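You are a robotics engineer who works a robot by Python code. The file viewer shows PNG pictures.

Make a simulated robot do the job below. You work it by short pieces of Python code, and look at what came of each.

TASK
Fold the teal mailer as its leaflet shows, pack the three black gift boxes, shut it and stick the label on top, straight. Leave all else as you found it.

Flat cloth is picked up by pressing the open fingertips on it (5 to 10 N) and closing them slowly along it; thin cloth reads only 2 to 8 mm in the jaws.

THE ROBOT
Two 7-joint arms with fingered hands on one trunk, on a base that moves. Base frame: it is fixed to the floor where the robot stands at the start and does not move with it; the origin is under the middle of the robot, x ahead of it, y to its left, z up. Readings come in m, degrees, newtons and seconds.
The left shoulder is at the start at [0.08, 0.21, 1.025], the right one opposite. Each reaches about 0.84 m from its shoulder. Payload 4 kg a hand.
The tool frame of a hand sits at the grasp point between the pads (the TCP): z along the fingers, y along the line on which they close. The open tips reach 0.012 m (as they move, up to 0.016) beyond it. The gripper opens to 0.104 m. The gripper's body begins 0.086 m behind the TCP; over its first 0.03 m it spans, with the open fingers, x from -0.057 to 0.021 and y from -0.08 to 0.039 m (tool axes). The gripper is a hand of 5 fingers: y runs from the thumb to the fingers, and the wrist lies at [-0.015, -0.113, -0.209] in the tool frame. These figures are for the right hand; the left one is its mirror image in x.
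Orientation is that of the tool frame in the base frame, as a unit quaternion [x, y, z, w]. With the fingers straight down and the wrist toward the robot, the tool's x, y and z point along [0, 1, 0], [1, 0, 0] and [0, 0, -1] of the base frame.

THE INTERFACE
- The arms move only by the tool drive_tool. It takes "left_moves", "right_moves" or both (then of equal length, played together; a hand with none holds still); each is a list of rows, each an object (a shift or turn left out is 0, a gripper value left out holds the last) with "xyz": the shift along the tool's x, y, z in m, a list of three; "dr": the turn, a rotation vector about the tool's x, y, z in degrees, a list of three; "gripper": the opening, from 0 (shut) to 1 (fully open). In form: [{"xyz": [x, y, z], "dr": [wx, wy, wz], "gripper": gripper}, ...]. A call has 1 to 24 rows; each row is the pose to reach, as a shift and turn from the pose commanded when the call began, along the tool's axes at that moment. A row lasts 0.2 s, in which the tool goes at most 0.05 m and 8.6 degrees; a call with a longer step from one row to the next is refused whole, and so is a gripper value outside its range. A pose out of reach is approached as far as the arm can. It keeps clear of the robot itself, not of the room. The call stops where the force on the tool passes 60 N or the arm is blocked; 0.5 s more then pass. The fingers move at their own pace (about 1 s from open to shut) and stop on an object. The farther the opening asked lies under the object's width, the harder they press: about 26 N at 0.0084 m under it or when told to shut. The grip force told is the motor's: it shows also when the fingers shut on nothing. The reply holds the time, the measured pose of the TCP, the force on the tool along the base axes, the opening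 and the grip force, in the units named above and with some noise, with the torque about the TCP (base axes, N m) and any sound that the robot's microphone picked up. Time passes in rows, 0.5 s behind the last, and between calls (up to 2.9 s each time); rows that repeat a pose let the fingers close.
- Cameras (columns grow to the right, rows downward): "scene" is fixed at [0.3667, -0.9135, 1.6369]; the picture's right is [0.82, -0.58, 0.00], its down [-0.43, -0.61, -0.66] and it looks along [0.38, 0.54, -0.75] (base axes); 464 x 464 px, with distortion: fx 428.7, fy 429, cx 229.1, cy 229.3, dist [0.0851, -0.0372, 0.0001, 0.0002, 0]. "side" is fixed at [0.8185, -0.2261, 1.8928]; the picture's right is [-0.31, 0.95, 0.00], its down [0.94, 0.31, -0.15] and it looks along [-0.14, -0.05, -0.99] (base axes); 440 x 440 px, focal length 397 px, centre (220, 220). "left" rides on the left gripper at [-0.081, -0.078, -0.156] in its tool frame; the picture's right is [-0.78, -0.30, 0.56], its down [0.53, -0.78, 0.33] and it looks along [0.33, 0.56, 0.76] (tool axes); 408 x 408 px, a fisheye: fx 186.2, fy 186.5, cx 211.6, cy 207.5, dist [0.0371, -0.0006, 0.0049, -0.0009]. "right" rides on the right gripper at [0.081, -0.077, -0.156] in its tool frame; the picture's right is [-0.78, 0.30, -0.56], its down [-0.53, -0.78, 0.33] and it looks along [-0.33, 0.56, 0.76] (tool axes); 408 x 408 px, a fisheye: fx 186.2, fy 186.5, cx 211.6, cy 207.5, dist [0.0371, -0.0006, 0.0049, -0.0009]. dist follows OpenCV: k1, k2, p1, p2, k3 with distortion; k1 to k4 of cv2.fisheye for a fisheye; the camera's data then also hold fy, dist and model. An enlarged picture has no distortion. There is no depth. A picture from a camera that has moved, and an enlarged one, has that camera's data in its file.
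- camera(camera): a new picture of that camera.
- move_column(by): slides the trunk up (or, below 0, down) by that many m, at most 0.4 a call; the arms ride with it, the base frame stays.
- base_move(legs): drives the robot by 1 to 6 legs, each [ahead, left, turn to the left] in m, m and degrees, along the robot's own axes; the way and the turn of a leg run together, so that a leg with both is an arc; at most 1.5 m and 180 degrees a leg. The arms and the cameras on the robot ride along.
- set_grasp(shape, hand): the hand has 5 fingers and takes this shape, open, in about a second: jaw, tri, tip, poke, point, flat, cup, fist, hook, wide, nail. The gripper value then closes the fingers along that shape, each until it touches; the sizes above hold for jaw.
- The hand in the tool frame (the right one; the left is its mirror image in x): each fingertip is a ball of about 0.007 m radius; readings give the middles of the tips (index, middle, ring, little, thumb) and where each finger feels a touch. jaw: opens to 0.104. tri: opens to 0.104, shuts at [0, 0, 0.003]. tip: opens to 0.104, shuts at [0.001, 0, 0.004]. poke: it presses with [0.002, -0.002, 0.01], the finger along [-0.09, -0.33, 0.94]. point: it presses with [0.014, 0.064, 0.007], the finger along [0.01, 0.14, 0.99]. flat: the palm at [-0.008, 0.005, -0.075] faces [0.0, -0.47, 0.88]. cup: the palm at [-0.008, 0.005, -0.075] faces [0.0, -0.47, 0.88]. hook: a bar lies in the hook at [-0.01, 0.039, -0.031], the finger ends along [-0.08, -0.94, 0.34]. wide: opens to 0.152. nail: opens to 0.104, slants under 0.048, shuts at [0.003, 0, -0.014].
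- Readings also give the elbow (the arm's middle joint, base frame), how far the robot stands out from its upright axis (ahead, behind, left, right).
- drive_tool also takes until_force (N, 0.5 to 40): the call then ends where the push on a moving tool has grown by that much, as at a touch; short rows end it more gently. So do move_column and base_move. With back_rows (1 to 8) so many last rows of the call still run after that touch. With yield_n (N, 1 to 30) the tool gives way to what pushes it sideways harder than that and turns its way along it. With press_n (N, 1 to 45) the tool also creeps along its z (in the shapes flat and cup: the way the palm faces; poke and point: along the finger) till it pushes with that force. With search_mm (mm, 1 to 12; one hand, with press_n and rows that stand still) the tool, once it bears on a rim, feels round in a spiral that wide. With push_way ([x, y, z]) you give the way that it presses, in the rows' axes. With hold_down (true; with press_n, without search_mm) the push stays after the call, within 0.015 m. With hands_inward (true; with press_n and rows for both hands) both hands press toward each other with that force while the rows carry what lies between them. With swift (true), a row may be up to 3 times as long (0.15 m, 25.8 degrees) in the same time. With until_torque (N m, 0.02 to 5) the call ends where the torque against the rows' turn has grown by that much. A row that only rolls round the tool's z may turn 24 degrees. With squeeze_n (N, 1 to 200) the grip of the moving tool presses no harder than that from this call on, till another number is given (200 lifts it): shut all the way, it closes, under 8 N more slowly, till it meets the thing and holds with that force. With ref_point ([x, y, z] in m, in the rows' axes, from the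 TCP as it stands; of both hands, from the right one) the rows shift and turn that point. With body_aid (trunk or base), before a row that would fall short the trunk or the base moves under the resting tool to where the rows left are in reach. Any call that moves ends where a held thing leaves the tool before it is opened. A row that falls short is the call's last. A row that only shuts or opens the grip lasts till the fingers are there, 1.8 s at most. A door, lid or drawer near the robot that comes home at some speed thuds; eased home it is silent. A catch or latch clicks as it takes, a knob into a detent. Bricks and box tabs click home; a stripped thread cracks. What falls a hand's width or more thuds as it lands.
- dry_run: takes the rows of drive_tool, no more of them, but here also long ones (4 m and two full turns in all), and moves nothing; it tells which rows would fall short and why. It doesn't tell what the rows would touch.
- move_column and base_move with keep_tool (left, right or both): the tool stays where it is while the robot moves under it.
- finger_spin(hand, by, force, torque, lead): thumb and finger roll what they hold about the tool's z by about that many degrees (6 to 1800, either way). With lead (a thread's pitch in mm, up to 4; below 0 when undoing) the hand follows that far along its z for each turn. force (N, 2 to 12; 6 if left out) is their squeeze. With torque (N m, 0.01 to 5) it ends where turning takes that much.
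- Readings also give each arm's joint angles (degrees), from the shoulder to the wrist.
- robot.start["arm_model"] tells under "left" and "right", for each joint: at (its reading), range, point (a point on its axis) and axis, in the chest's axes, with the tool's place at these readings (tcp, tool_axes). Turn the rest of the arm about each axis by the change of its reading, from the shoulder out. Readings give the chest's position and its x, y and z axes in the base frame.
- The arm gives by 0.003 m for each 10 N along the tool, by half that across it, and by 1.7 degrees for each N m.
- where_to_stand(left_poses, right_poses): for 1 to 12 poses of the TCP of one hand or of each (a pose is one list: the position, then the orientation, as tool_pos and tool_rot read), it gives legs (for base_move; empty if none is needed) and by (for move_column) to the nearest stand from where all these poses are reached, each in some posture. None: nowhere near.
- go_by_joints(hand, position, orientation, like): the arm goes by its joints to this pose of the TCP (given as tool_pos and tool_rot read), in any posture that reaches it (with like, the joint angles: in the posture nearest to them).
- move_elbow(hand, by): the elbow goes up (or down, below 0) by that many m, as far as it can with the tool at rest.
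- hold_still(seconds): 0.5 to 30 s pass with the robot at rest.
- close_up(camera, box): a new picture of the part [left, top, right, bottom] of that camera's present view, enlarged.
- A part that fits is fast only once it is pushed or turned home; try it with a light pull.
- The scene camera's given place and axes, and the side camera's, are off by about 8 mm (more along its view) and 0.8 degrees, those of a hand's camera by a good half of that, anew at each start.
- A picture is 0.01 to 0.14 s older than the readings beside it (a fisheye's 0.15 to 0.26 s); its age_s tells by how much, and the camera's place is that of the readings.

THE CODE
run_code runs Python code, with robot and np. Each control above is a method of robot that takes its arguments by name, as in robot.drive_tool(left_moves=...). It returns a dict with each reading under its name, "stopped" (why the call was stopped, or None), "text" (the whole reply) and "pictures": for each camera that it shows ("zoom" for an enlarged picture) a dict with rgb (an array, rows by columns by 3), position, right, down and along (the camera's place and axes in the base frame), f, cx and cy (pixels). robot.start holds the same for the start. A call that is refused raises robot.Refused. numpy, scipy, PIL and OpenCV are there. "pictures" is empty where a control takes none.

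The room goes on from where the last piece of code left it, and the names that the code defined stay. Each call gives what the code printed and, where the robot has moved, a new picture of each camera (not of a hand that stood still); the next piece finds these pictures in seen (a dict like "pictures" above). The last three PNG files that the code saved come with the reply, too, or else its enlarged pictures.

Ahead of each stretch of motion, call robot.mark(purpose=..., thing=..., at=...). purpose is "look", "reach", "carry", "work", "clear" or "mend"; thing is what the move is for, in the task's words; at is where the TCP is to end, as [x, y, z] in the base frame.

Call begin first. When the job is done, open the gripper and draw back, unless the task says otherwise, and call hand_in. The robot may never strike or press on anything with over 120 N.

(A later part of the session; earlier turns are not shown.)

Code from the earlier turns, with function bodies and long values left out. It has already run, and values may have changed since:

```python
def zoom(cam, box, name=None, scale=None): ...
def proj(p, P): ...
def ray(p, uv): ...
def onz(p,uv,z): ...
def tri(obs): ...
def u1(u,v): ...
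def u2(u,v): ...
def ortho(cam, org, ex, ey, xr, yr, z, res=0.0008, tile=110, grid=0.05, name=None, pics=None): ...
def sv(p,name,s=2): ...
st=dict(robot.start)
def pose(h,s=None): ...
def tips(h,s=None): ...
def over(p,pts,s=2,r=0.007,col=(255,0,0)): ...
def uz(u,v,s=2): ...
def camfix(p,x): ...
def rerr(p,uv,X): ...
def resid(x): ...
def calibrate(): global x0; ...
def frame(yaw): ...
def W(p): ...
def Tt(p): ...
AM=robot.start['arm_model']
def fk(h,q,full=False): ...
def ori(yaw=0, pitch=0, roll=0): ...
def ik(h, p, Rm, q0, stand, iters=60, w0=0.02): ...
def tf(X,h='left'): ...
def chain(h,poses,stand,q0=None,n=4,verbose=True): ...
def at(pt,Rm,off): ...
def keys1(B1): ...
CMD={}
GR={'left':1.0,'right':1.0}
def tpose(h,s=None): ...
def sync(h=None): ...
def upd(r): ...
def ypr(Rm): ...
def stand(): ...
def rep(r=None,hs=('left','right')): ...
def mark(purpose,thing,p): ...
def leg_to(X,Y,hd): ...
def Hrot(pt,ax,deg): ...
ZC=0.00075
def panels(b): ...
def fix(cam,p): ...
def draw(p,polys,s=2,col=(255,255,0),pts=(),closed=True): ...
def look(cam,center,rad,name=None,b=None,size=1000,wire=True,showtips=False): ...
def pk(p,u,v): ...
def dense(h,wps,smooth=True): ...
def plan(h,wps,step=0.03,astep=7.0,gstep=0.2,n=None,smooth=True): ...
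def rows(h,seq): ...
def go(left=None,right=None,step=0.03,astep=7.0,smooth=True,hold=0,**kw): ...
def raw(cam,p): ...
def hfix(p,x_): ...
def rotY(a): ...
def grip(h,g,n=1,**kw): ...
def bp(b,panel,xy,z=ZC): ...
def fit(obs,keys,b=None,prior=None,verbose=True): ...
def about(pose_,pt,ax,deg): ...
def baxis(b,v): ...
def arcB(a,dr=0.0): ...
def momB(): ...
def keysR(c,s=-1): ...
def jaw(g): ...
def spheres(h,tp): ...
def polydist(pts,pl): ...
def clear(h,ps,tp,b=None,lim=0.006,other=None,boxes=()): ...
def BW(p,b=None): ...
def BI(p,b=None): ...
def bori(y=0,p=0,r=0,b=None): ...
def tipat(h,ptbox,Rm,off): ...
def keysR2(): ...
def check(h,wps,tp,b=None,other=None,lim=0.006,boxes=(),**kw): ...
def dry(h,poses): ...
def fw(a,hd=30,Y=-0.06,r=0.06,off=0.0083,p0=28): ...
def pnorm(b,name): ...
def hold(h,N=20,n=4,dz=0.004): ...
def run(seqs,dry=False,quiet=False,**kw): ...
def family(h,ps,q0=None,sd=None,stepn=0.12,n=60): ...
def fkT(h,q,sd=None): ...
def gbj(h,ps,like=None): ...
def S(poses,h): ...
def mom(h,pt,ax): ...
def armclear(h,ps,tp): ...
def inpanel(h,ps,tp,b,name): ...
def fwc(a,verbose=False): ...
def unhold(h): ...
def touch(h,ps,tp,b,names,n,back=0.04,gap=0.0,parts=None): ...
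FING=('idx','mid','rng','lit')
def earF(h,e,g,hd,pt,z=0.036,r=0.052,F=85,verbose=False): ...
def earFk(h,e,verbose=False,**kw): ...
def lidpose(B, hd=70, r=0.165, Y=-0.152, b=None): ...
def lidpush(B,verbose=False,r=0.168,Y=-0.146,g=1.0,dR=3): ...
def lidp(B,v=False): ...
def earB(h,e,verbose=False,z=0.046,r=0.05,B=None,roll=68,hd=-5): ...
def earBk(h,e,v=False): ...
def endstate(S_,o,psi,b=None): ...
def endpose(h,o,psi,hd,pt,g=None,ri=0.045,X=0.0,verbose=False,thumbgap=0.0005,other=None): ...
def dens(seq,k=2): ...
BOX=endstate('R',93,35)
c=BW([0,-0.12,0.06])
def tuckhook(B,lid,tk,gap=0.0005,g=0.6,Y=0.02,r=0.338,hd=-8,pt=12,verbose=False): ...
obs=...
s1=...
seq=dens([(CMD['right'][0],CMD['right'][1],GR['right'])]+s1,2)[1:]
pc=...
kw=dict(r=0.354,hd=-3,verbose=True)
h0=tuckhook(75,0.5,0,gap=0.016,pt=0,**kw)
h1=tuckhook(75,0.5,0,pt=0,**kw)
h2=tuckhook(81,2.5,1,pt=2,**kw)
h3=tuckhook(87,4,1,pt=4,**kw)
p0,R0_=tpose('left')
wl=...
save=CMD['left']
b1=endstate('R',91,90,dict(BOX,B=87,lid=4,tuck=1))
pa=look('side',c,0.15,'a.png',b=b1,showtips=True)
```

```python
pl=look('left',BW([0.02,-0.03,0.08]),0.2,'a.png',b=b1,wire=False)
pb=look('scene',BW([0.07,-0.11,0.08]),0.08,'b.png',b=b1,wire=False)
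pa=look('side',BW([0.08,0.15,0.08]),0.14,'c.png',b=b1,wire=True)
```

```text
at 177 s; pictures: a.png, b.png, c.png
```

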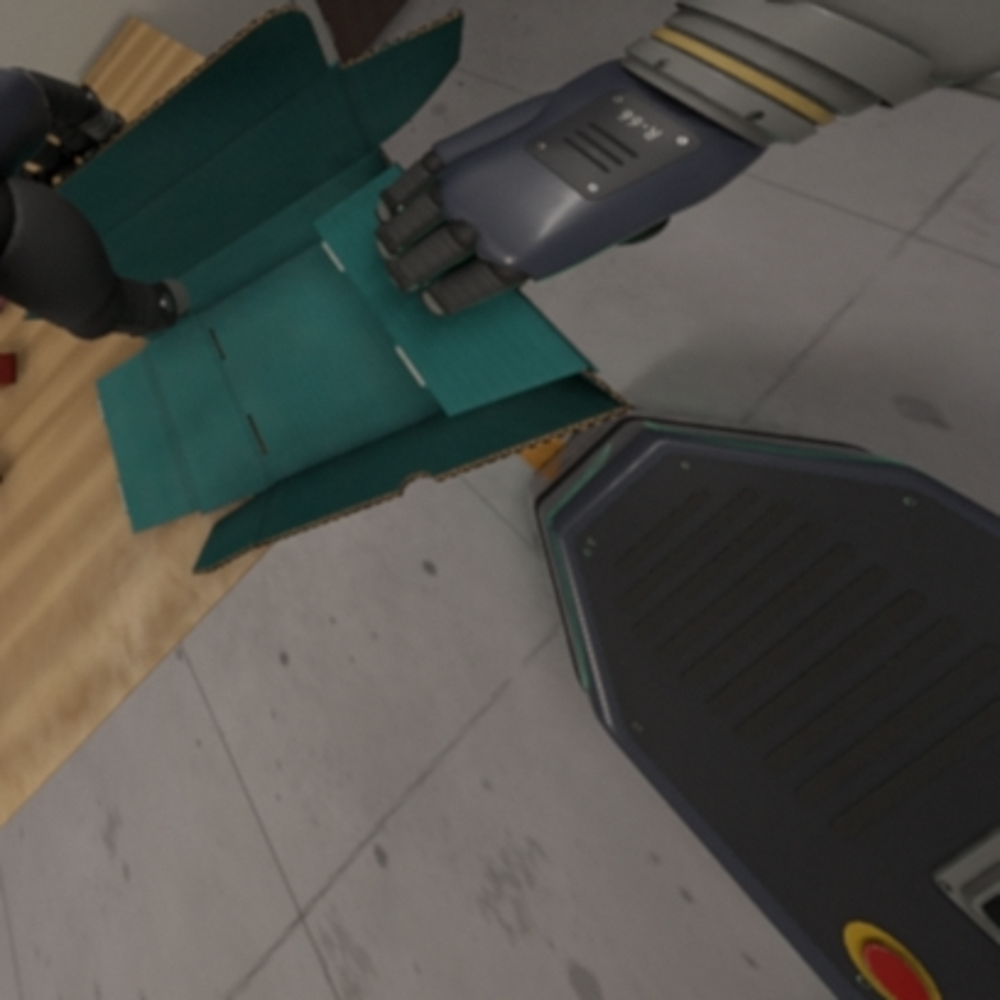

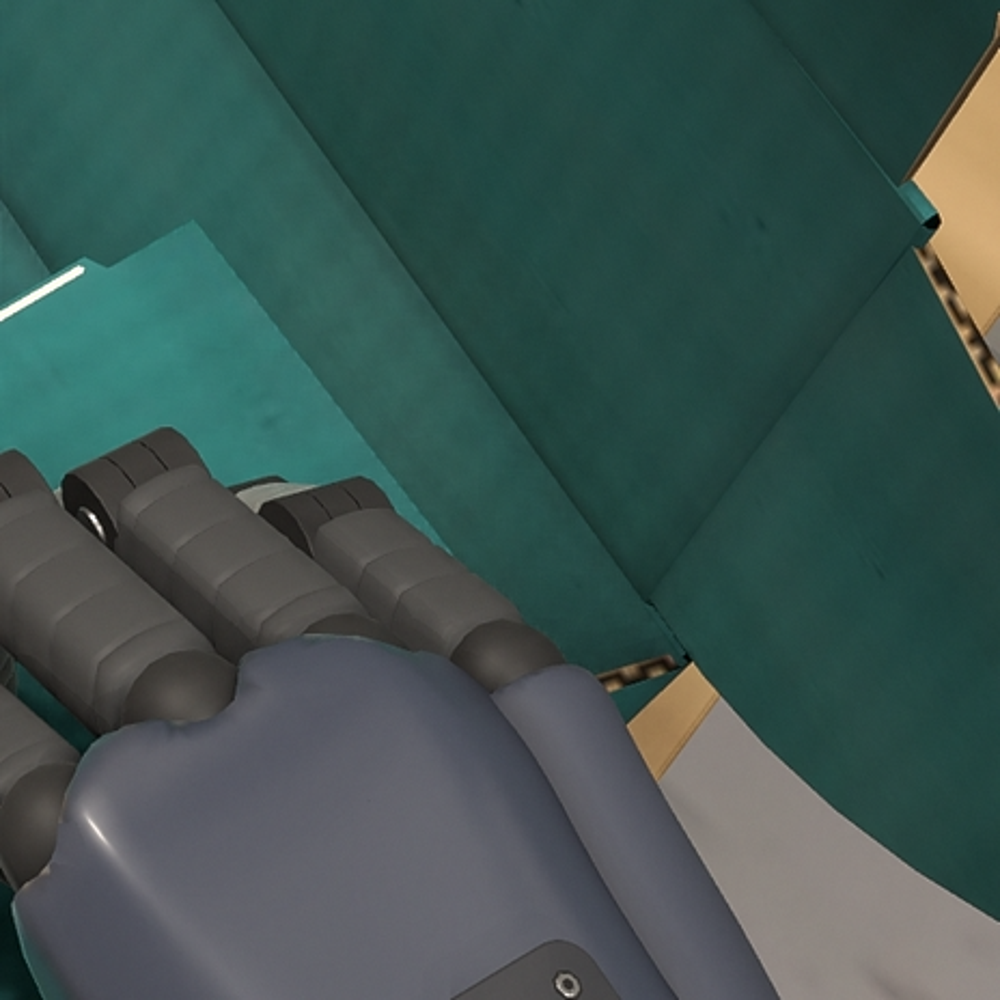

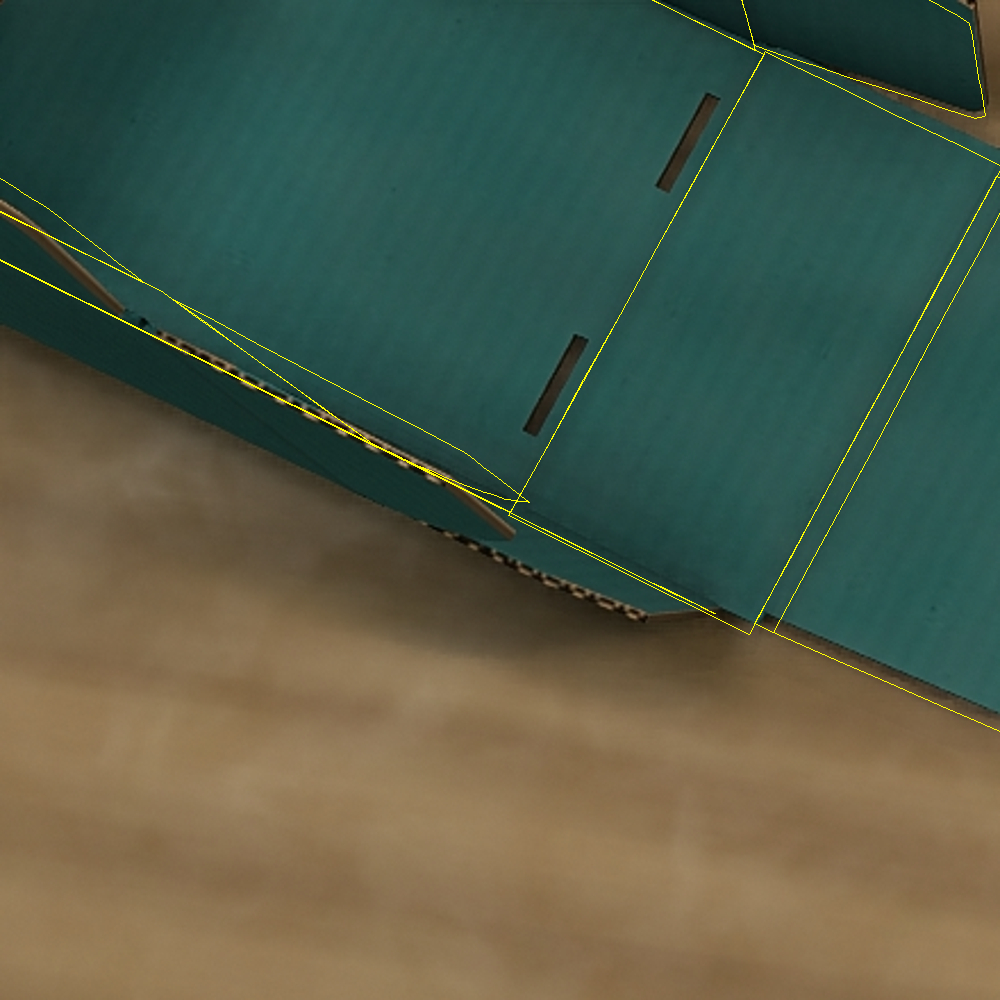

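```python
pa2=look('side',c,0.15); pb2=look('scene',BW([0,0,0.12]),0.24); pr=look('right',c,0.12)
obs=[(pa,(713,95),'base',(-0.0555,0.116)),(pa,(663,190),'base',(-0.0245,0.116)),(pa,(581,337),'base',(0.0245,0.116)),(pa,(530,434),'base',(0.0555,0.116)),
 (pa,(643,620),'eBL',(0.136,0.1915)),(pa2,(382,174),'F',(-0.1535,-0.1197)),(pa2,(594,372),'iR',(-0.0705,-0.283)),(pa2,(336,233),'iR',(-0.074,-0.207)),
 (pb2,(408,899),'iR',(-0.0705,-0.283)),(pb2,(673,750),'iR',(0.0705,-0.283)),(pb,(192,221),'iR',(0.0705,-0.283)),(pb,(690,660),'B',(0.1545,-0.1197)),(pb,(936,222),'lid',(0.3035,-0.1115)),
 (pr,(263,376),'base',(-0.0765,-0.1225)),(pr,(584,507),'base',(0.0765,-0.1225)),(pr,(298,213),'F',(-0.1535,-0.1197)),(pr,(740,451),'B',(0.1545,-0.1197)),(pr,(361,240),'oR',(-0.0775,-0.201)),(pr,(381,233),'iR',(-0.074,-0.207)),(pr,(444,121),'iR',(-0.0705,-0.283)),(pl,(448,416),'iR',(-0.0705,-0.283)),(pl,(315,224),'iR',(0.0705,-0.283)),(pl,(628,407),'F',(-0.1535,-0.1197))]
b1=fit(obs,['x','y','yaw','F','B','lid','oR','sR','iR'],dict(BOX,oR=91,sR=35,iR=55,B=76,lid=14))
print(np.round(inpanel('right',tpose('right'),np.array(st['right_fingertips']),b1,'iR'),4))
pr=look('right',c,0.12,'a.png',b=b1,showtips=True); _=look('side',c,0.15,'b.png',b=b1,showtips=True)
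```

```text
{'x': (-0.131, 0.3), 'y': (-0.13, 0.4), 'yaw': (-16.8794, 0.1), 'F': (75.3597, 0.6), 'B': (75.0163, 0.8), 'lid': (17.5506, 1.2), 'oR': (90.8779, 0.7), 'sR': (68.2715, 17.0), 'iR': (21.9946, 17.8)}
res mm [1.3 0.9 0.2 0.8 1.3 0.8 0.4 1.7 1.4 1.  0.7 1.  0.8 3.4 0.9 2.3 0.2 1.9 2.8 0.5 2.5 2.  2.4]
[[-0.0157 -0.2443 -0.0074]
 [ 0.0014 -0.244  -0.0083]
 [ 0.0179 -0.2412 -0.0117]
 [ 0.0318 -0.2393 -0.0243]
 [-0.0105 -0.1922  0.0158]]
at 177 s; pictures: a.png, b.png
```

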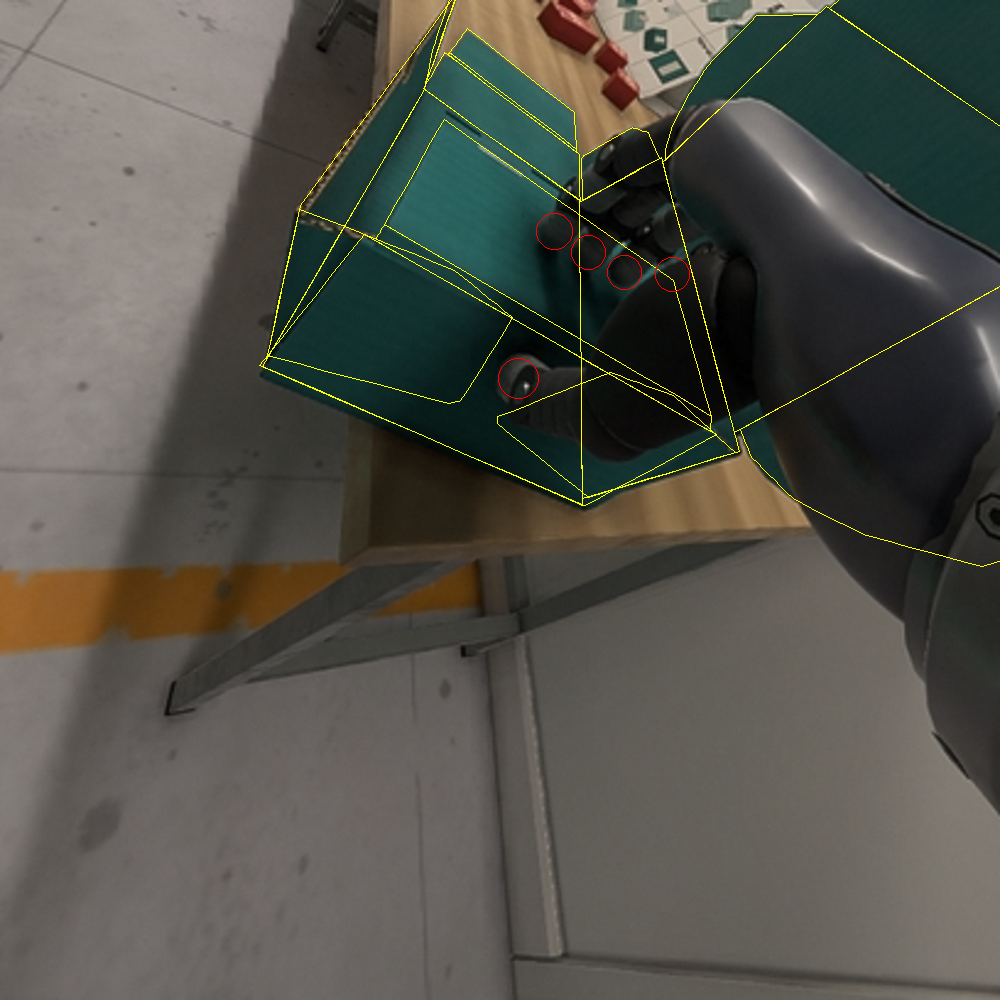

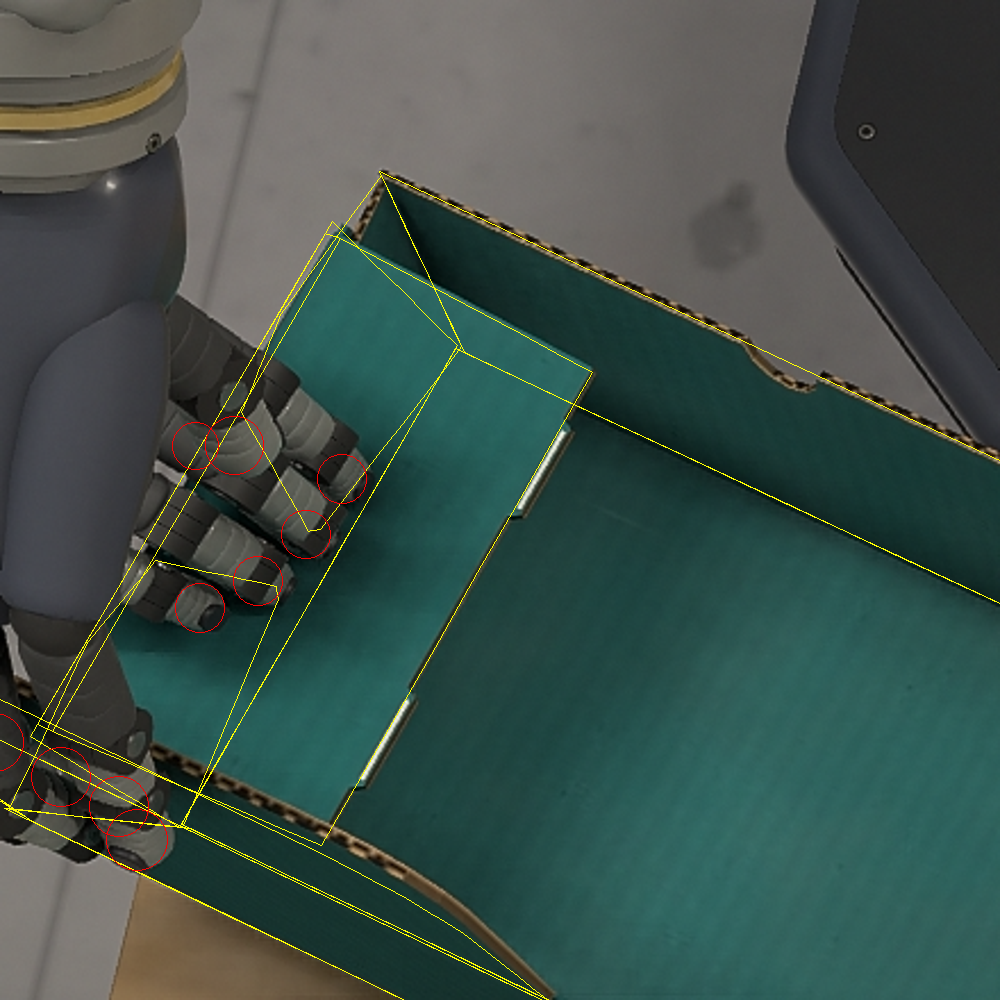

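```python
BOX.update({k:b1[k] for k in ('x','y','yaw')})
print(np.round(inpanel('right',tpose('right'),np.array(st['right_fingertips']),endstate('R',91,91),'iR'),4))
s1=[endpose('right',88.5,72,90,27,0.47,0.037,verbose=True)]
print(np.round(BI(s1[0][0]),4),np.round(BI(tpose('right')[0]),4))
seq=dens([(CMD['right'][0],CMD['right'][1],GR['right'])]+s1,3)[1:]
if run({'right':list(seq)},dry=True):
    mark('mend','ears of the right end',seq[-1][0])
    r=run({'right':list(seq)}); rep(hs=['left'])
    b2=endstate('R',88.5,72,dict(BOX,B=85,lid=6,tuck=2))
    pa=look('side',c,0.15,'a.png',b=b2,showtips=True); pb=look('scene',BW([0,0,0.12]),0.24,'b.png',b=b2); pr=look('right',c,0.12,'c.png',b=b2,wire=False)
```

```text
[[-0.0157 -0.2453 -0.006 ]
 [ 0.0014 -0.245  -0.0069]
 [ 0.0179 -0.2422 -0.0103]
 [ 0.0318 -0.2401 -0.0228]
 [-0.0105 -0.1935  0.018 ]]
88.5 72 g 0.47 ('midT', 'iR', 0) ri [0.037 0.037 0.037] thumb [-0.011 -0.147  0.077] {'idxT:iR': 1, 'midT:iR': 0}
[-0.011  -0.119   0.0941] [-0.0099 -0.1053  0.0816]
3 rows; dry: ['every row is in reach']
!! off right [ 0.0011  0.0002 -0.0039] 0.8
t 178.6 stopped: None ['right_touch: [-, [-0.0123, 0.0314, 0.012], -, -, -]', "right joints allow a turn about the tool's z of: [140.0, -140.0]"]
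   right [-0.175  -0.2406  0.0902] [73.2 26.4  0.6] F [ 0.8 -0.6  0.7] open 0.0494 ff 0.0 q [6, 24, 5, 94, 62, -98, -63]
t 178.6 stopped: None ['right_touch: [-, [-0.0123, 0.0314, 0.012], -, -, -]', "right joints allow a turn about the tool's z of: [140.0, -140.0]"]
   left [-0.0761 -0.1396  0.2746] [-20.6   2.1   0.5] F [-0.1  0.3  0.1] open 0.064 ff 0.1 q [-39, 71, 29, 82, -27, -105, -21]
at 179 s; pictures: scene, right, side, a.png, b.png, c.png
```

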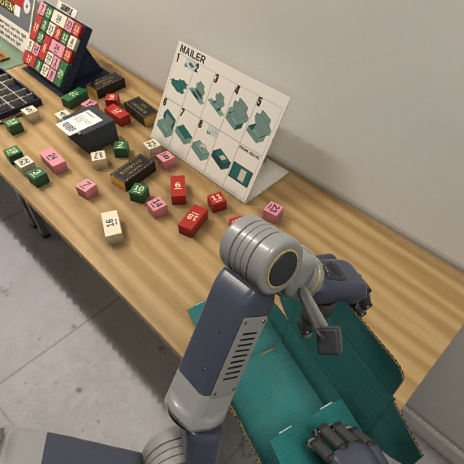

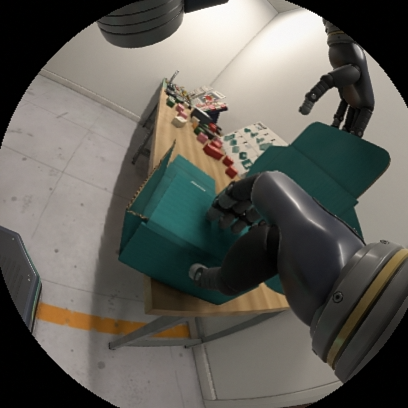

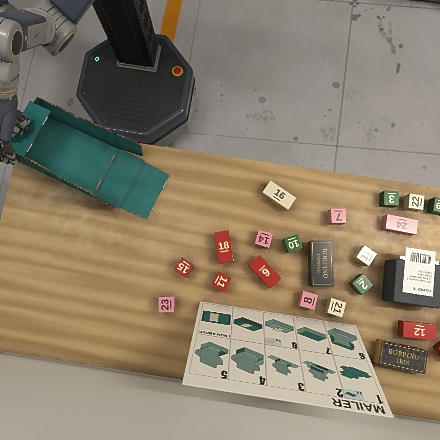

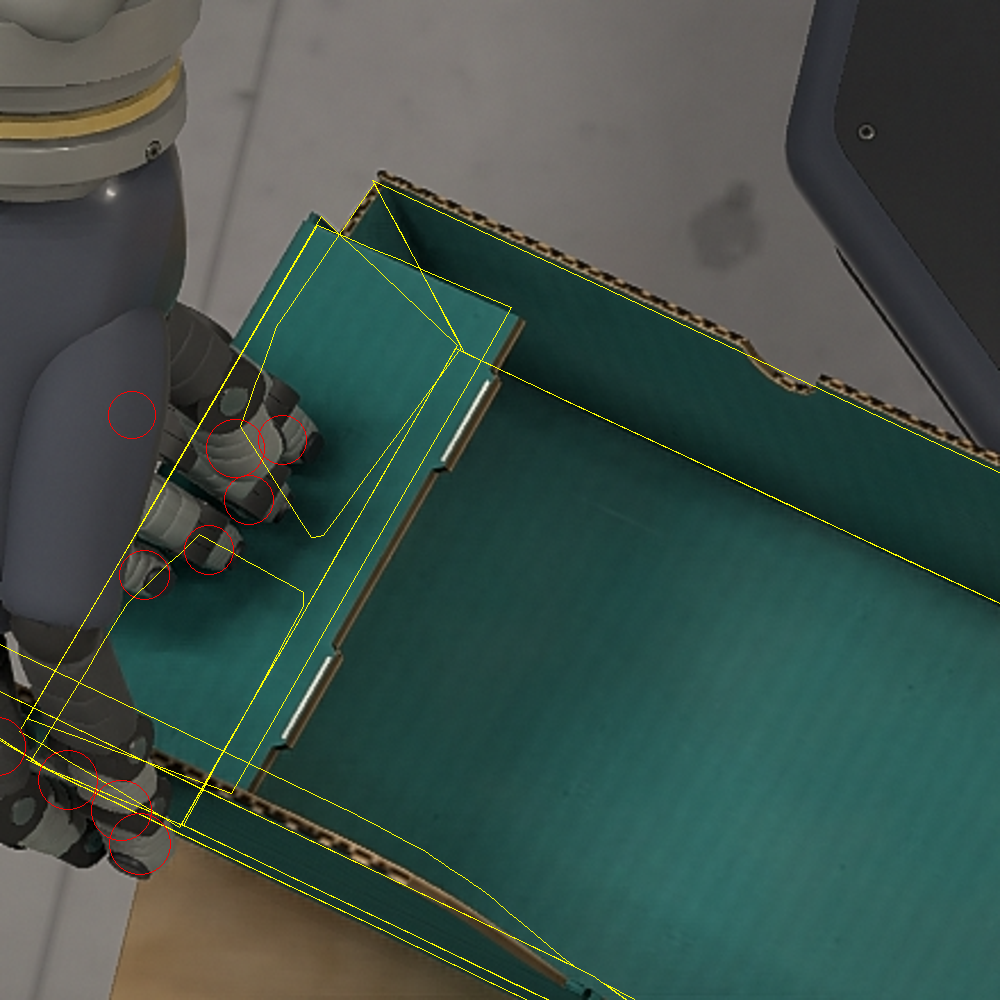

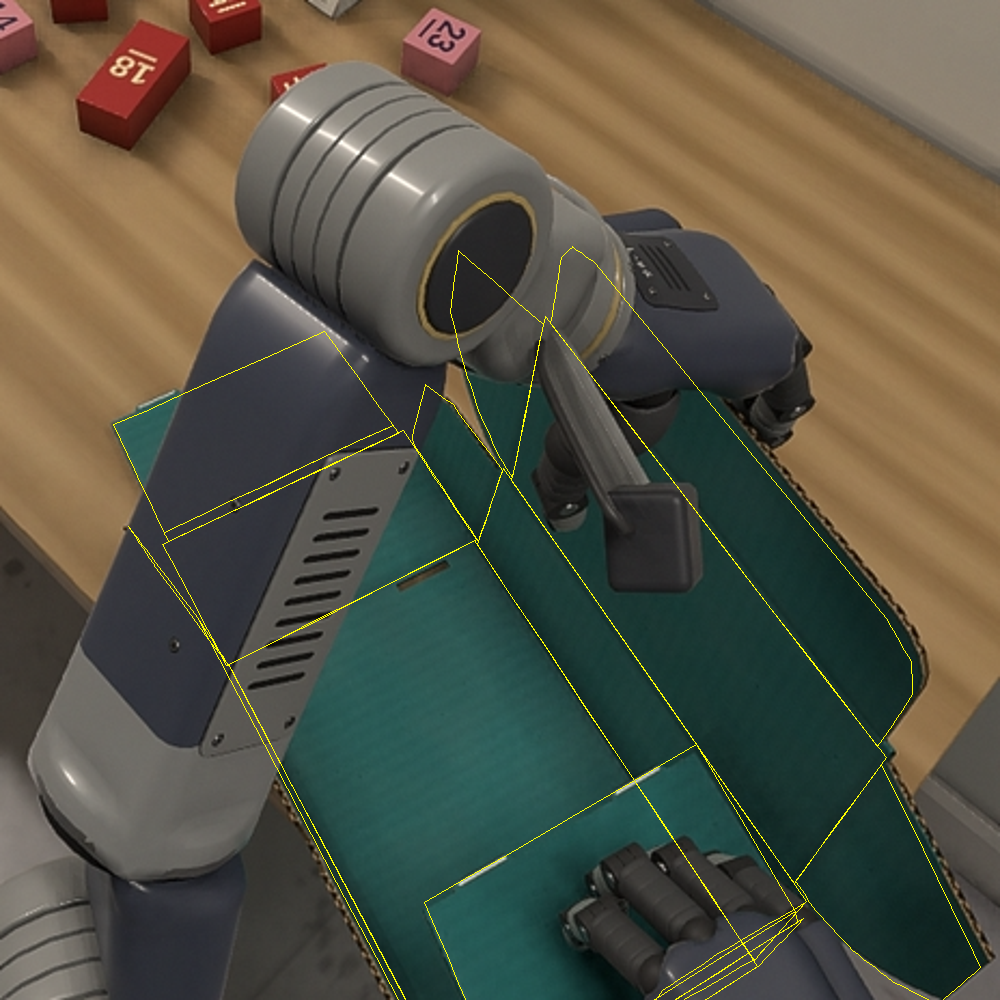

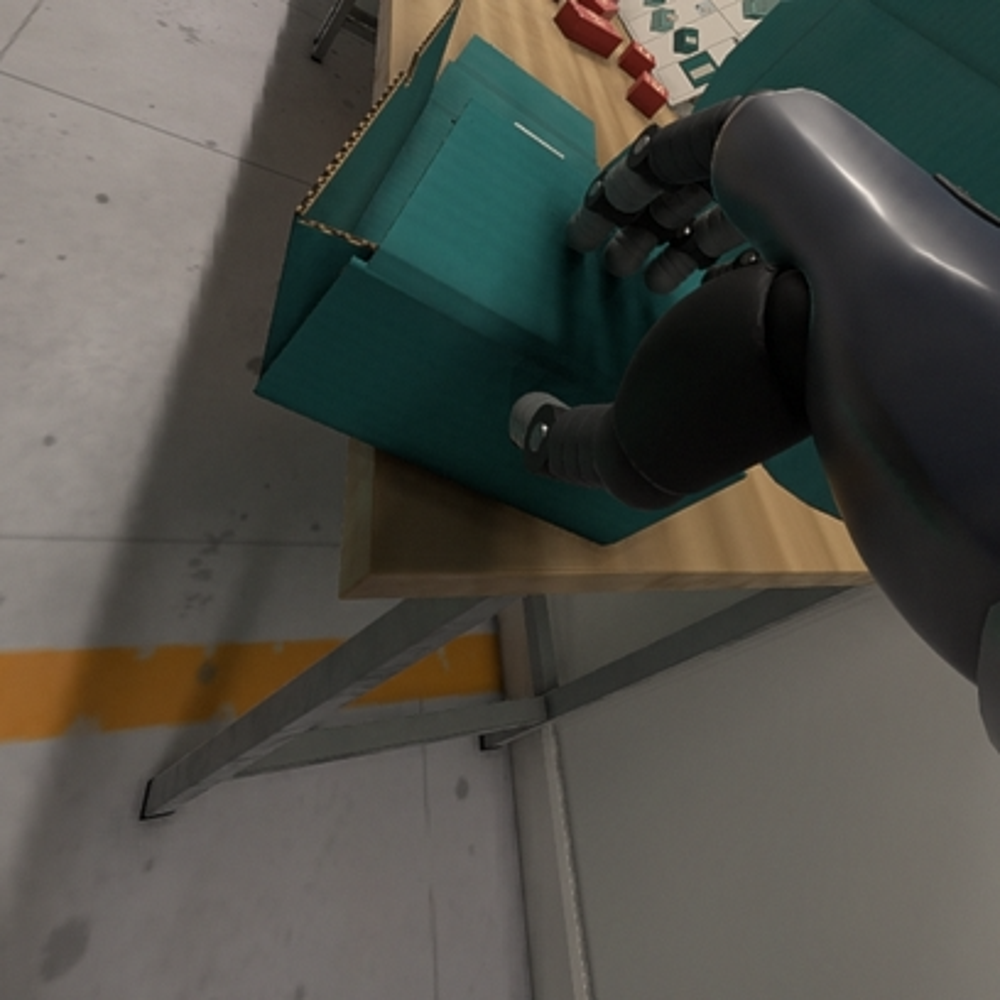

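```python
obs=[(pa,(379,175),'F',(-0.1535,-0.1197)),(pa,(525,321),'iR',(-0.0705,-0.283)),(pa,(314,216),'oR',(-0.0775,-0.201)),(pb,(425,902),'iR',(-0.0705,-0.283)),(pb,(699,750),'iR',(0.0705,-0.283)),
(pb,(891,752),'lid',(0.3035,-0.1115)),(pb,(989,962),'dR',(0.272,-0.18)),(pa,(590,994),'lid',(0.3035,0.1115)),(pa,(410,880),'tuck',(0.3755,0.086)),(pr,(745,473),'B',(0.1545,-0.1197)),(pr,(298,213),'F',(-0.1535,-0.1197)),(pr,(356,257),'oR',(-0.0775,-0.201)),(pr,(255,391),'base',(-0.0765,-0.1225)),(pr,(606,543),'base',(0.0765,-0.1225))]
b1=fit(obs,['F','B','lid','tuck','oR','iR'],dict(b2,F=76))
print(np.round(inpanel('right',tpose('right'),np.array(st['right_fingertips']),b1,'iR'),4))
print(np.round(inpanel('left',tpose('left'),np.array(st['left_fingertips']),b1,'tuck'),4))
```

```text
{'F': (76.0826, 0.6), 'B': (80.2141, 1.4), 'lid': (11.8619, 2.1), 'tuck': (-2.7814, 1.5), 'oR': (87.1788, 0.5), 'iR': (42.1026, 1.7)}
res mm [ 0.4  1.1  0.6  2.   2.   1.   0.2  1.  16.1  6.5  1.   2.4  1.9  1.9]
[[-0.0163 -0.2439 -0.007 ]
 [ 0.0013 -0.2442 -0.0069]
 [ 0.0173 -0.2445 -0.01  ]
 [ 0.0314 -0.2438 -0.0222]
 [-0.0098 -0.1821  0.0059]]
[[ 0.3491  0.0098 -0.0092]
 [ 0.3487 -0.0069 -0.0069]
 [ 0.3536 -0.0235 -0.0058]
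 [ 0.3657 -0.0387 -0.0088]
 [ 0.3458  0.0095  0.0695]]
at 179 s; pictures: none, as the robot has not moved
```

```python
b1.update(B=82,lid=8,tuck=1)
pa=look('side',BW([0.08,0.15,0.08]),0.10,'a.png',b=b1,wire=True)
pb=look('scene',BW([0.08,-0.11,0.10]),0.1,'b.png',b=b1,wire=True)
pb3=look('scene',BW([0.08,0.12,0.06]),0.1,'c.png',b=b1,wire=True)
```

```text
at 179 s; pictures: a.png, b.png, c.png
```

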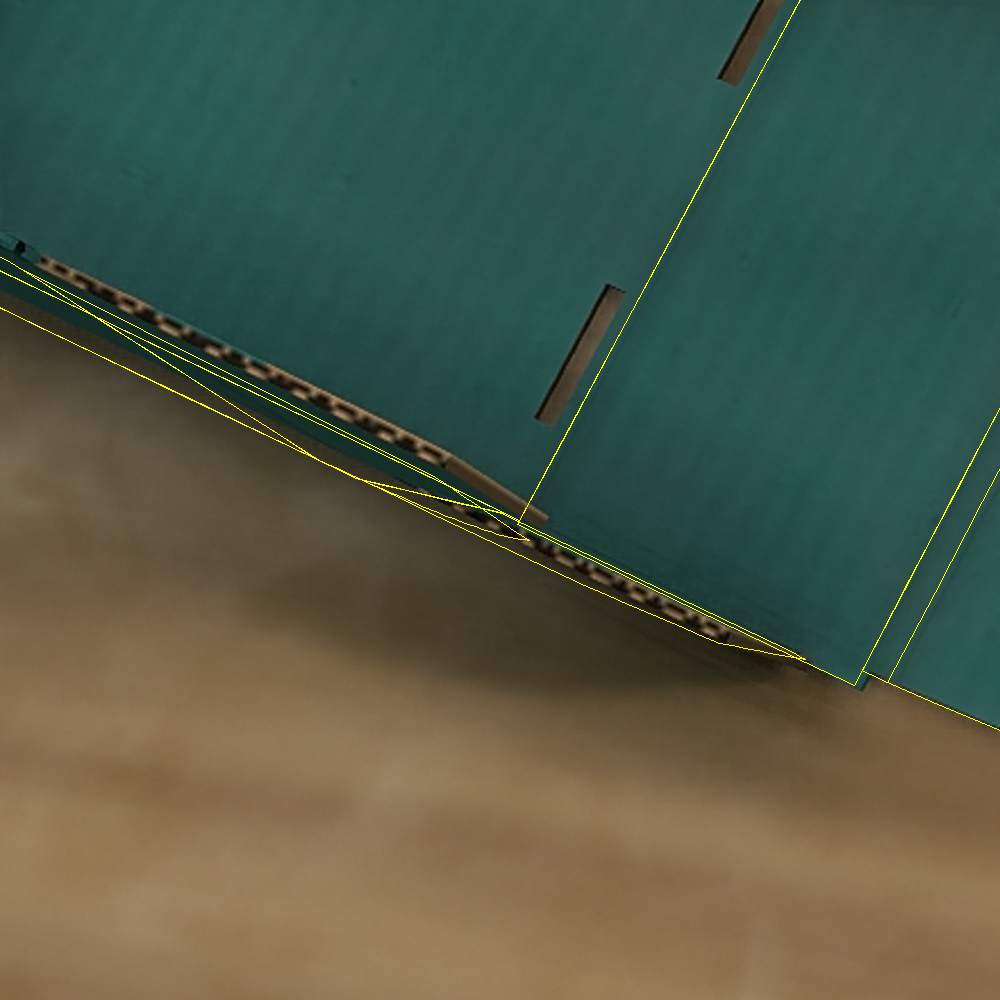

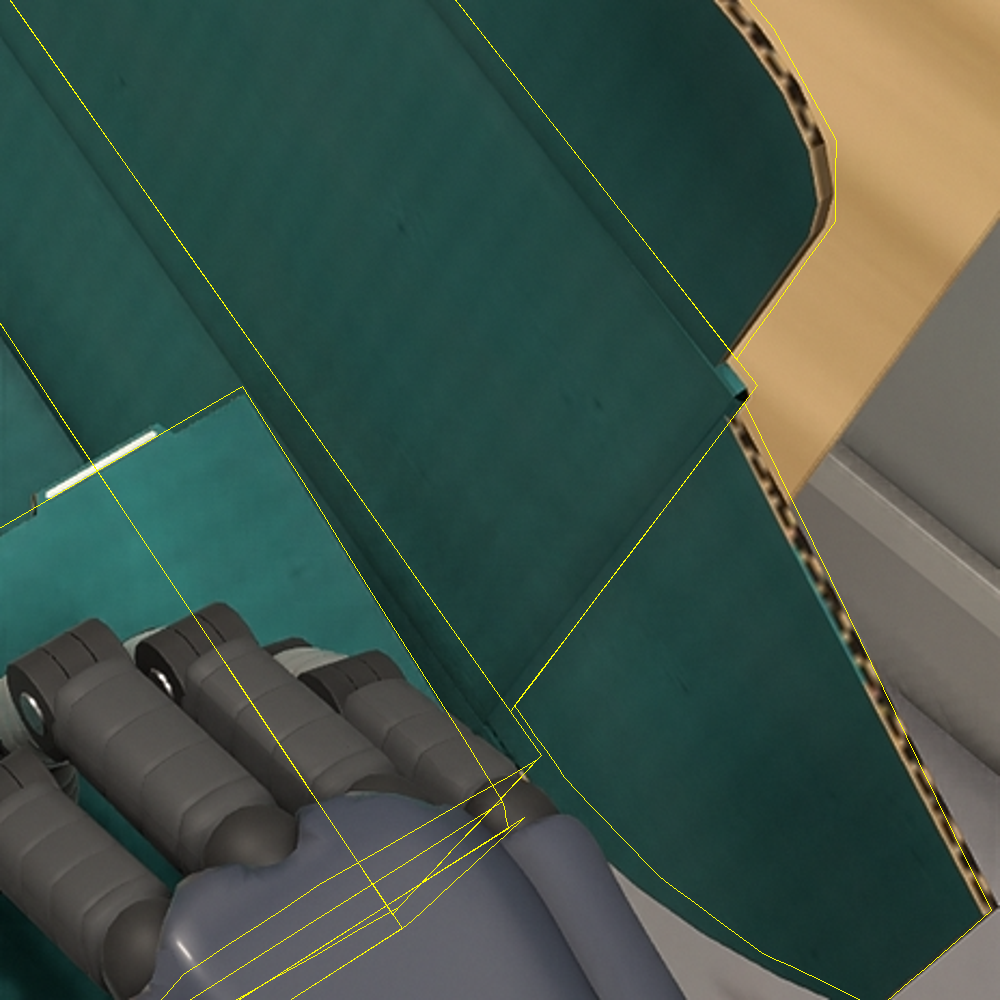

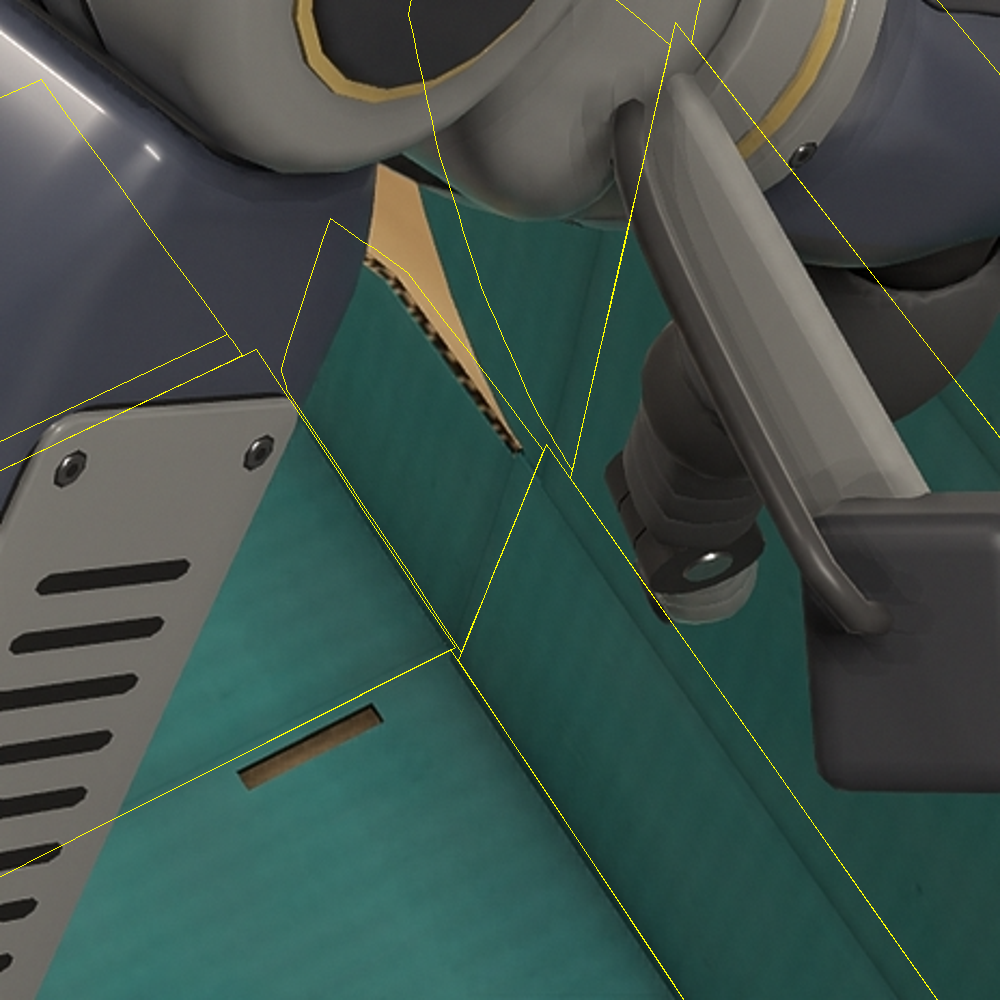

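```python
sync('left')
kw=dict(r=0.352,hd=-3,Y=0.0)
g1=tuckhook(90,6.5,2,pt=5,**kw); g2=tuckhook(83,4,1,pt=2,**kw); g3=tuckhook(76,2,1,pt=0,**kw)
print([np.round(BI(g[0]),3) for g in (g1,g2,g3)],np.round(BI(CMD['left'][0]),3))
seq=plan('left',[g1],step=0.015)+dens([g1,g2,g3],3)[1:]
if run({'left':list(seq)},dry=True):
    mark('work','back wall of the mailer',g3[0])
    r=run({'left':list(seq)}); rep(hs=['right'])
    b1.update(B=76,lid=2,tuck=1)
    pb=look('scene',BW([0.05,0,0.13]),0.22,'a.png',b=b1)
    pb3=look('scene',BW([0.08,-0.11,0.10]),0.1,'b.png',b=b1)
```

```text
[array([ 0.023, -0.009,  0.277]), array([ 0.066, -0.009,  0.278]), array([ 0.109, -0.009,  0.271])] [0.055 0.007 0.275]
9 rows; dry: ['every row is in reach']
!! off left [-0.0012  0.0034  0.0032] 0.5
t 181.1 stopped: None ['right_touch: [-, [-0.0118, 0.0302, 0.0118], -, -, -]', "left joints allow a turn about the tool's z of: [80.0, -90.0]"]
   left [-0.0305 -0.1668  0.2746] [-20.3   0.1   0.2] F [-0.1  0.4  0.7] open 0.0641 ff 0.1 q [-36, 76, 28, 66, -27, -97, -15]
t 181.1 stopped: None ['right_touch: [-, [-0.0118, 0.0302, 0.0118], -, -, -]', "left joints allow a turn about the tool's z of: [80.0, -90.0]"]
   right [-0.1751 -0.2406  0.09  ] [73.2 26.4  0.6] F [ 0.2 -0.2  0.1] open 0.0491 ff 0.2 q [6, 24, 5, 94, 62, -98, -63]
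at 181 s; pictures: scene, left, side, a.png, b.png
```

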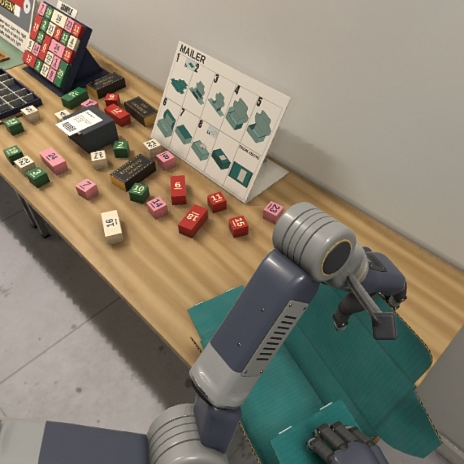

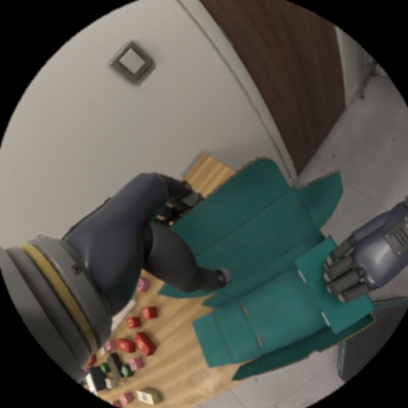

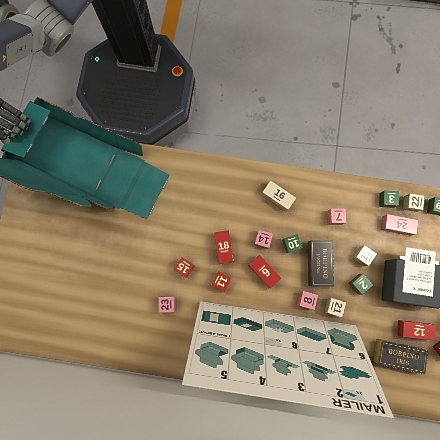

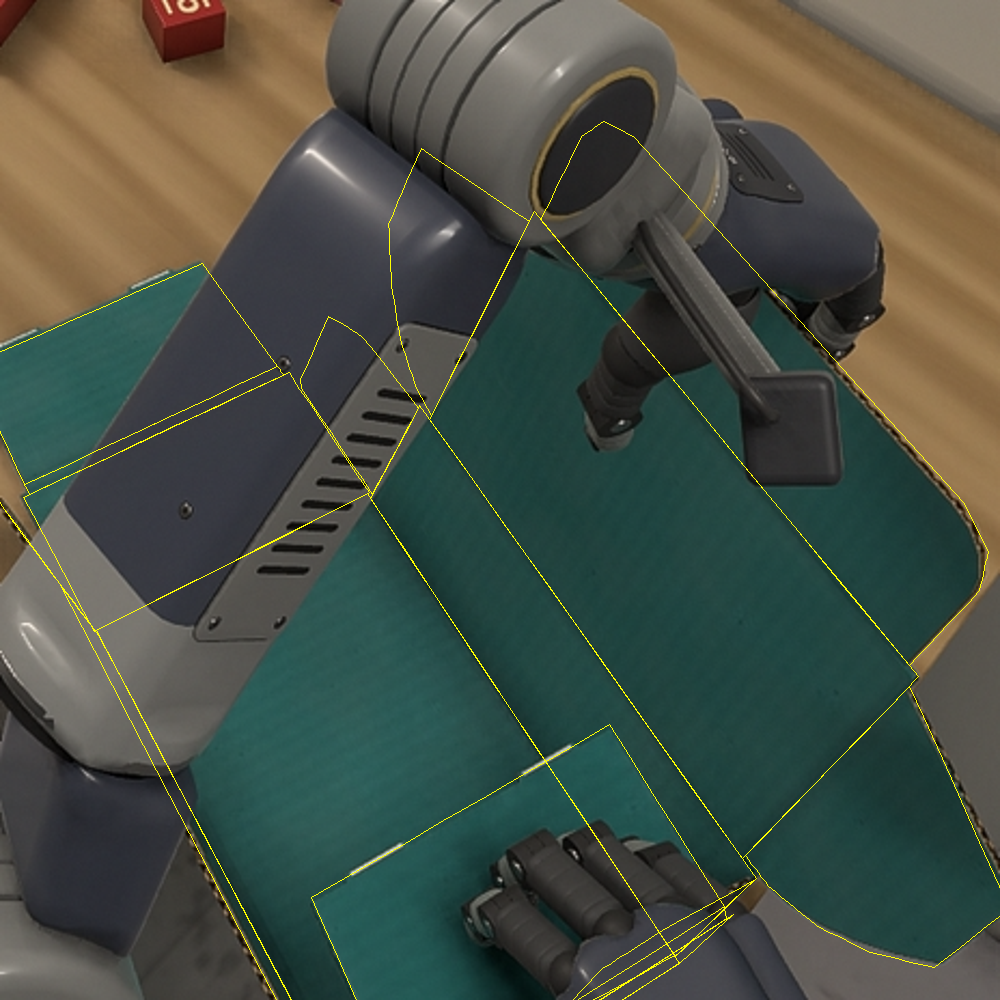

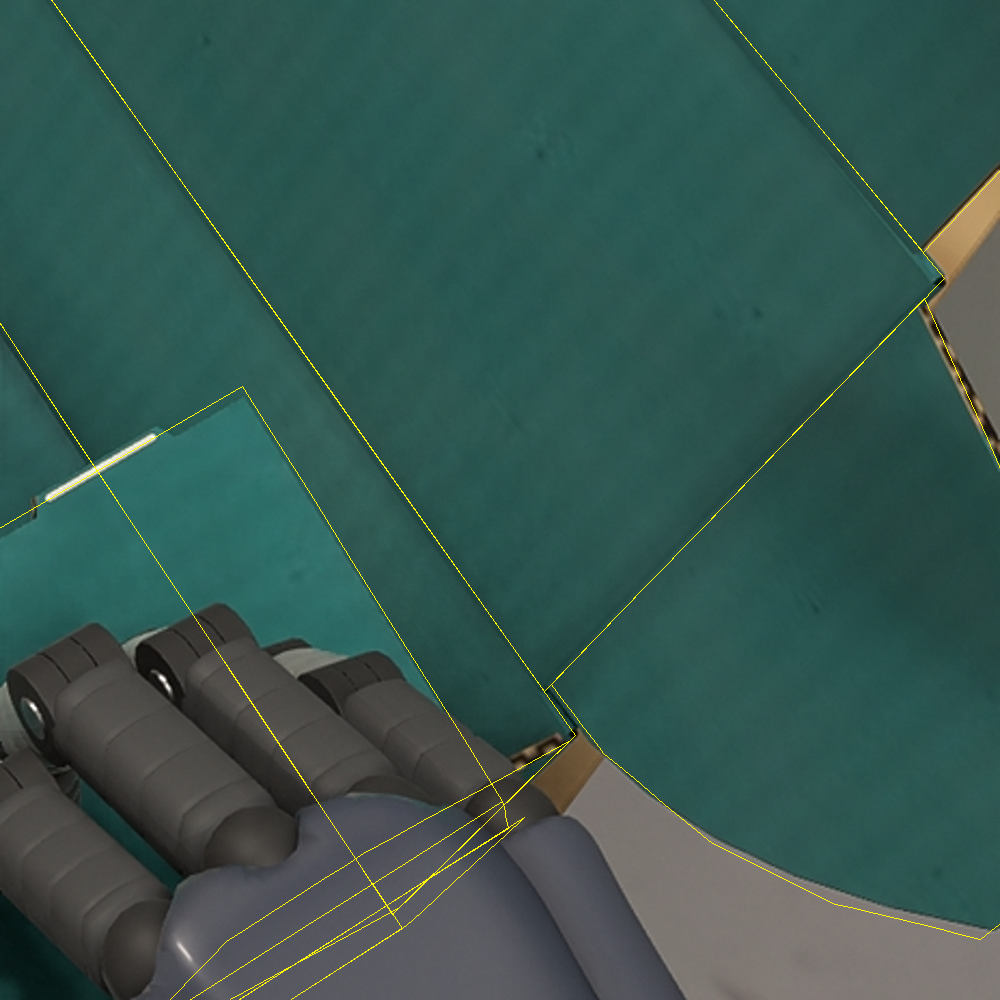

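```python
BOX.update(F=76,B=74,lid=2,tuck=1,oR=87.2,sR=36,iR=42,eFR=92,eBR=92)
MIRL=np.array([-1,1,1])
def rollL(o,psi,F,hd,pt,rl,ri,X=0.0,gap=0.0005,tgap=0.0005,verbose=False,B=89,other=None):
    b=endstate('R',o,psi,dict(BOX,F=F,B=B)); n=pnorm(b,'iR'); Rm=bori(hd,pt,rl); P_=bp(b,'iR',(X,-(0.207+ri)))-n*0.0085
    def mk(g):
        tp=jaw(g); ps,info=touch('left',(P_-Rm@(tp[0]*MIRL),Rm),tp,b,['iR'],n,back=0.05,gap=gap,parts=FING); return ps,info,tp
    def tg(ps,tp):
        nm,c_,r_=spheres('left',tp); k_=[i for i,x in enumerate(nm) if x[:3]=='thb']; c_=ps[0]+c_[k_]@ps[1].T
        M=panels(b)['F'][0]; q=(np.c_[c_,np.ones(len(c_))]@np.linalg.inv(M).T)[:,:3]
        d=polydist(c_,panels(b)['F'][1])-r_[k_]-0.00075; inside=(q[-1,2]>ZC)
        return -0.01 if inside else d.min()
    lo,hi=0.3,1.15
    for _ in range(14):
        g=(lo+hi)/2; ps,info,tp=mk(g)
        if tg(ps,tp)>tgap: hi=g
        else: lo=g
    ps,info,tp=mk(g)
    if verbose: print(o,psi,F,'g %.2f'%g,info,'ri',np.round(-inpanel('left',ps,tp,b,'iR')[:4,1]-0.207,3),'thumb',np.round(BI(ps[0]+Rm@(tp[4]*MIRL)),3),clear('left',ps,tp,b,lim=0.005,other=other))
    return (ps[0],ps[1],float(min(g,1)))
oR=('right',tpose('right'),jaw(0.47))
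for hd in (-5,-20,-30):
  for rl in (0,8):
    p=rollL(88,80,76,hd,24,rl,0.058,X=-0.005,tgap=0.005,verbose=True,B=74,other=oR)
    q,err,el,mg=ik('left',p[0],p[1],st['left_joint angles'],stand(),iters=100); print('   ',hd,rl,np.round(q),round(err,4),np.round(el,2),round(mg))
print(AM['left']['range'])
```

```text
88 80 76 g 0.92 ('midT', 'iR', -5) ri [0.058 0.074 0.092 0.111] thumb [-0.106 -0.053  0.064] {'idxT:iR': 5, 'midT:iR': 0, 'OTHER idx2/mid2': 1}
    -5 0 [-59.   4.  27. 119. -12. -62.  10.] 0.0 [-0.58  0.04  0.06] 28
88 80 76 g 0.93 ('midT', 'iR', -2) ri [0.058 0.075 0.092 0.109] thumb [-0.106 -0.046  0.063] {'thbT:F': 5, 'idxT:iR': 3, 'midT:iR': 1, 'OTHER idx2/mid2': 1}
    -5 8 [-59.   5.  22. 118. -20. -64.   8.] 0.0 [-0.57  0.04  0.06] 29
88 80 76 g 1.00 ('midT', 'iR', -4) ri [0.058 0.073 0.09  0.111] thumb [-0.105 -0.025  0.061] {'thb2:F': 5, 'idxT:iR': 5, 'midT:iR': 1, 'OTHER idx2/mid2': 3}
    -20 0 [-56.   6.  39. 118.  17. -64. -20.] 0.0 [-0.57  0.03  0.06] 29
88 80 76 g 1.02 ('midT', 'iR', -2) ri [0.058 0.074 0.09  0.109] thumb [-0.105 -0.017  0.059] {'thbT:F': 5, 'idxT:iR': 2, 'midT:iR': 0, 'OTHER idx2/mid2': 3}
    -20 8 [-56.   4.  34. 119.   9. -62. -20.] 0.0 [-0.58  0.04  0.06] 28
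88 80 76 g 1.11 ('midT', 'iR', -4) ri [0.058 0.072 0.088 0.109] thumb [-0.106 -0.002  0.056] {'idxT:iR': 5, 'midT:iR': 0, 'OTHER idxT/mid2': 3}
    -30 0 [-52.  10.  46. 114.  31. -73. -39.] 0.0 [-0.56  0.01  0.06] 33
88 80 76 g 1.15 ('midT', 'iR', -2) ri [0.058 0.072 0.088 0.108] thumb [-0.105  0.006  0.054] {'thb2:F': 5, 'idx2:iR': 5, 'idxT:iR': 2, 'midT:iR': 0, 'OTHER idxT/mid2': 4}
    -30 8 [-52.   7.  42. 116.  27. -68. -40.] 0.0 [-0.57  0.03  0.06] 31
[[-107.0, 107.0], [-66.0, 124.0], [-147.0, 147.0], [2.0, 147.0], [-164.0, 164.0], [-115.0, 115.0], [-172.0, 172.0]]
at 181 s; pictures: none, as the robot has not moved
```

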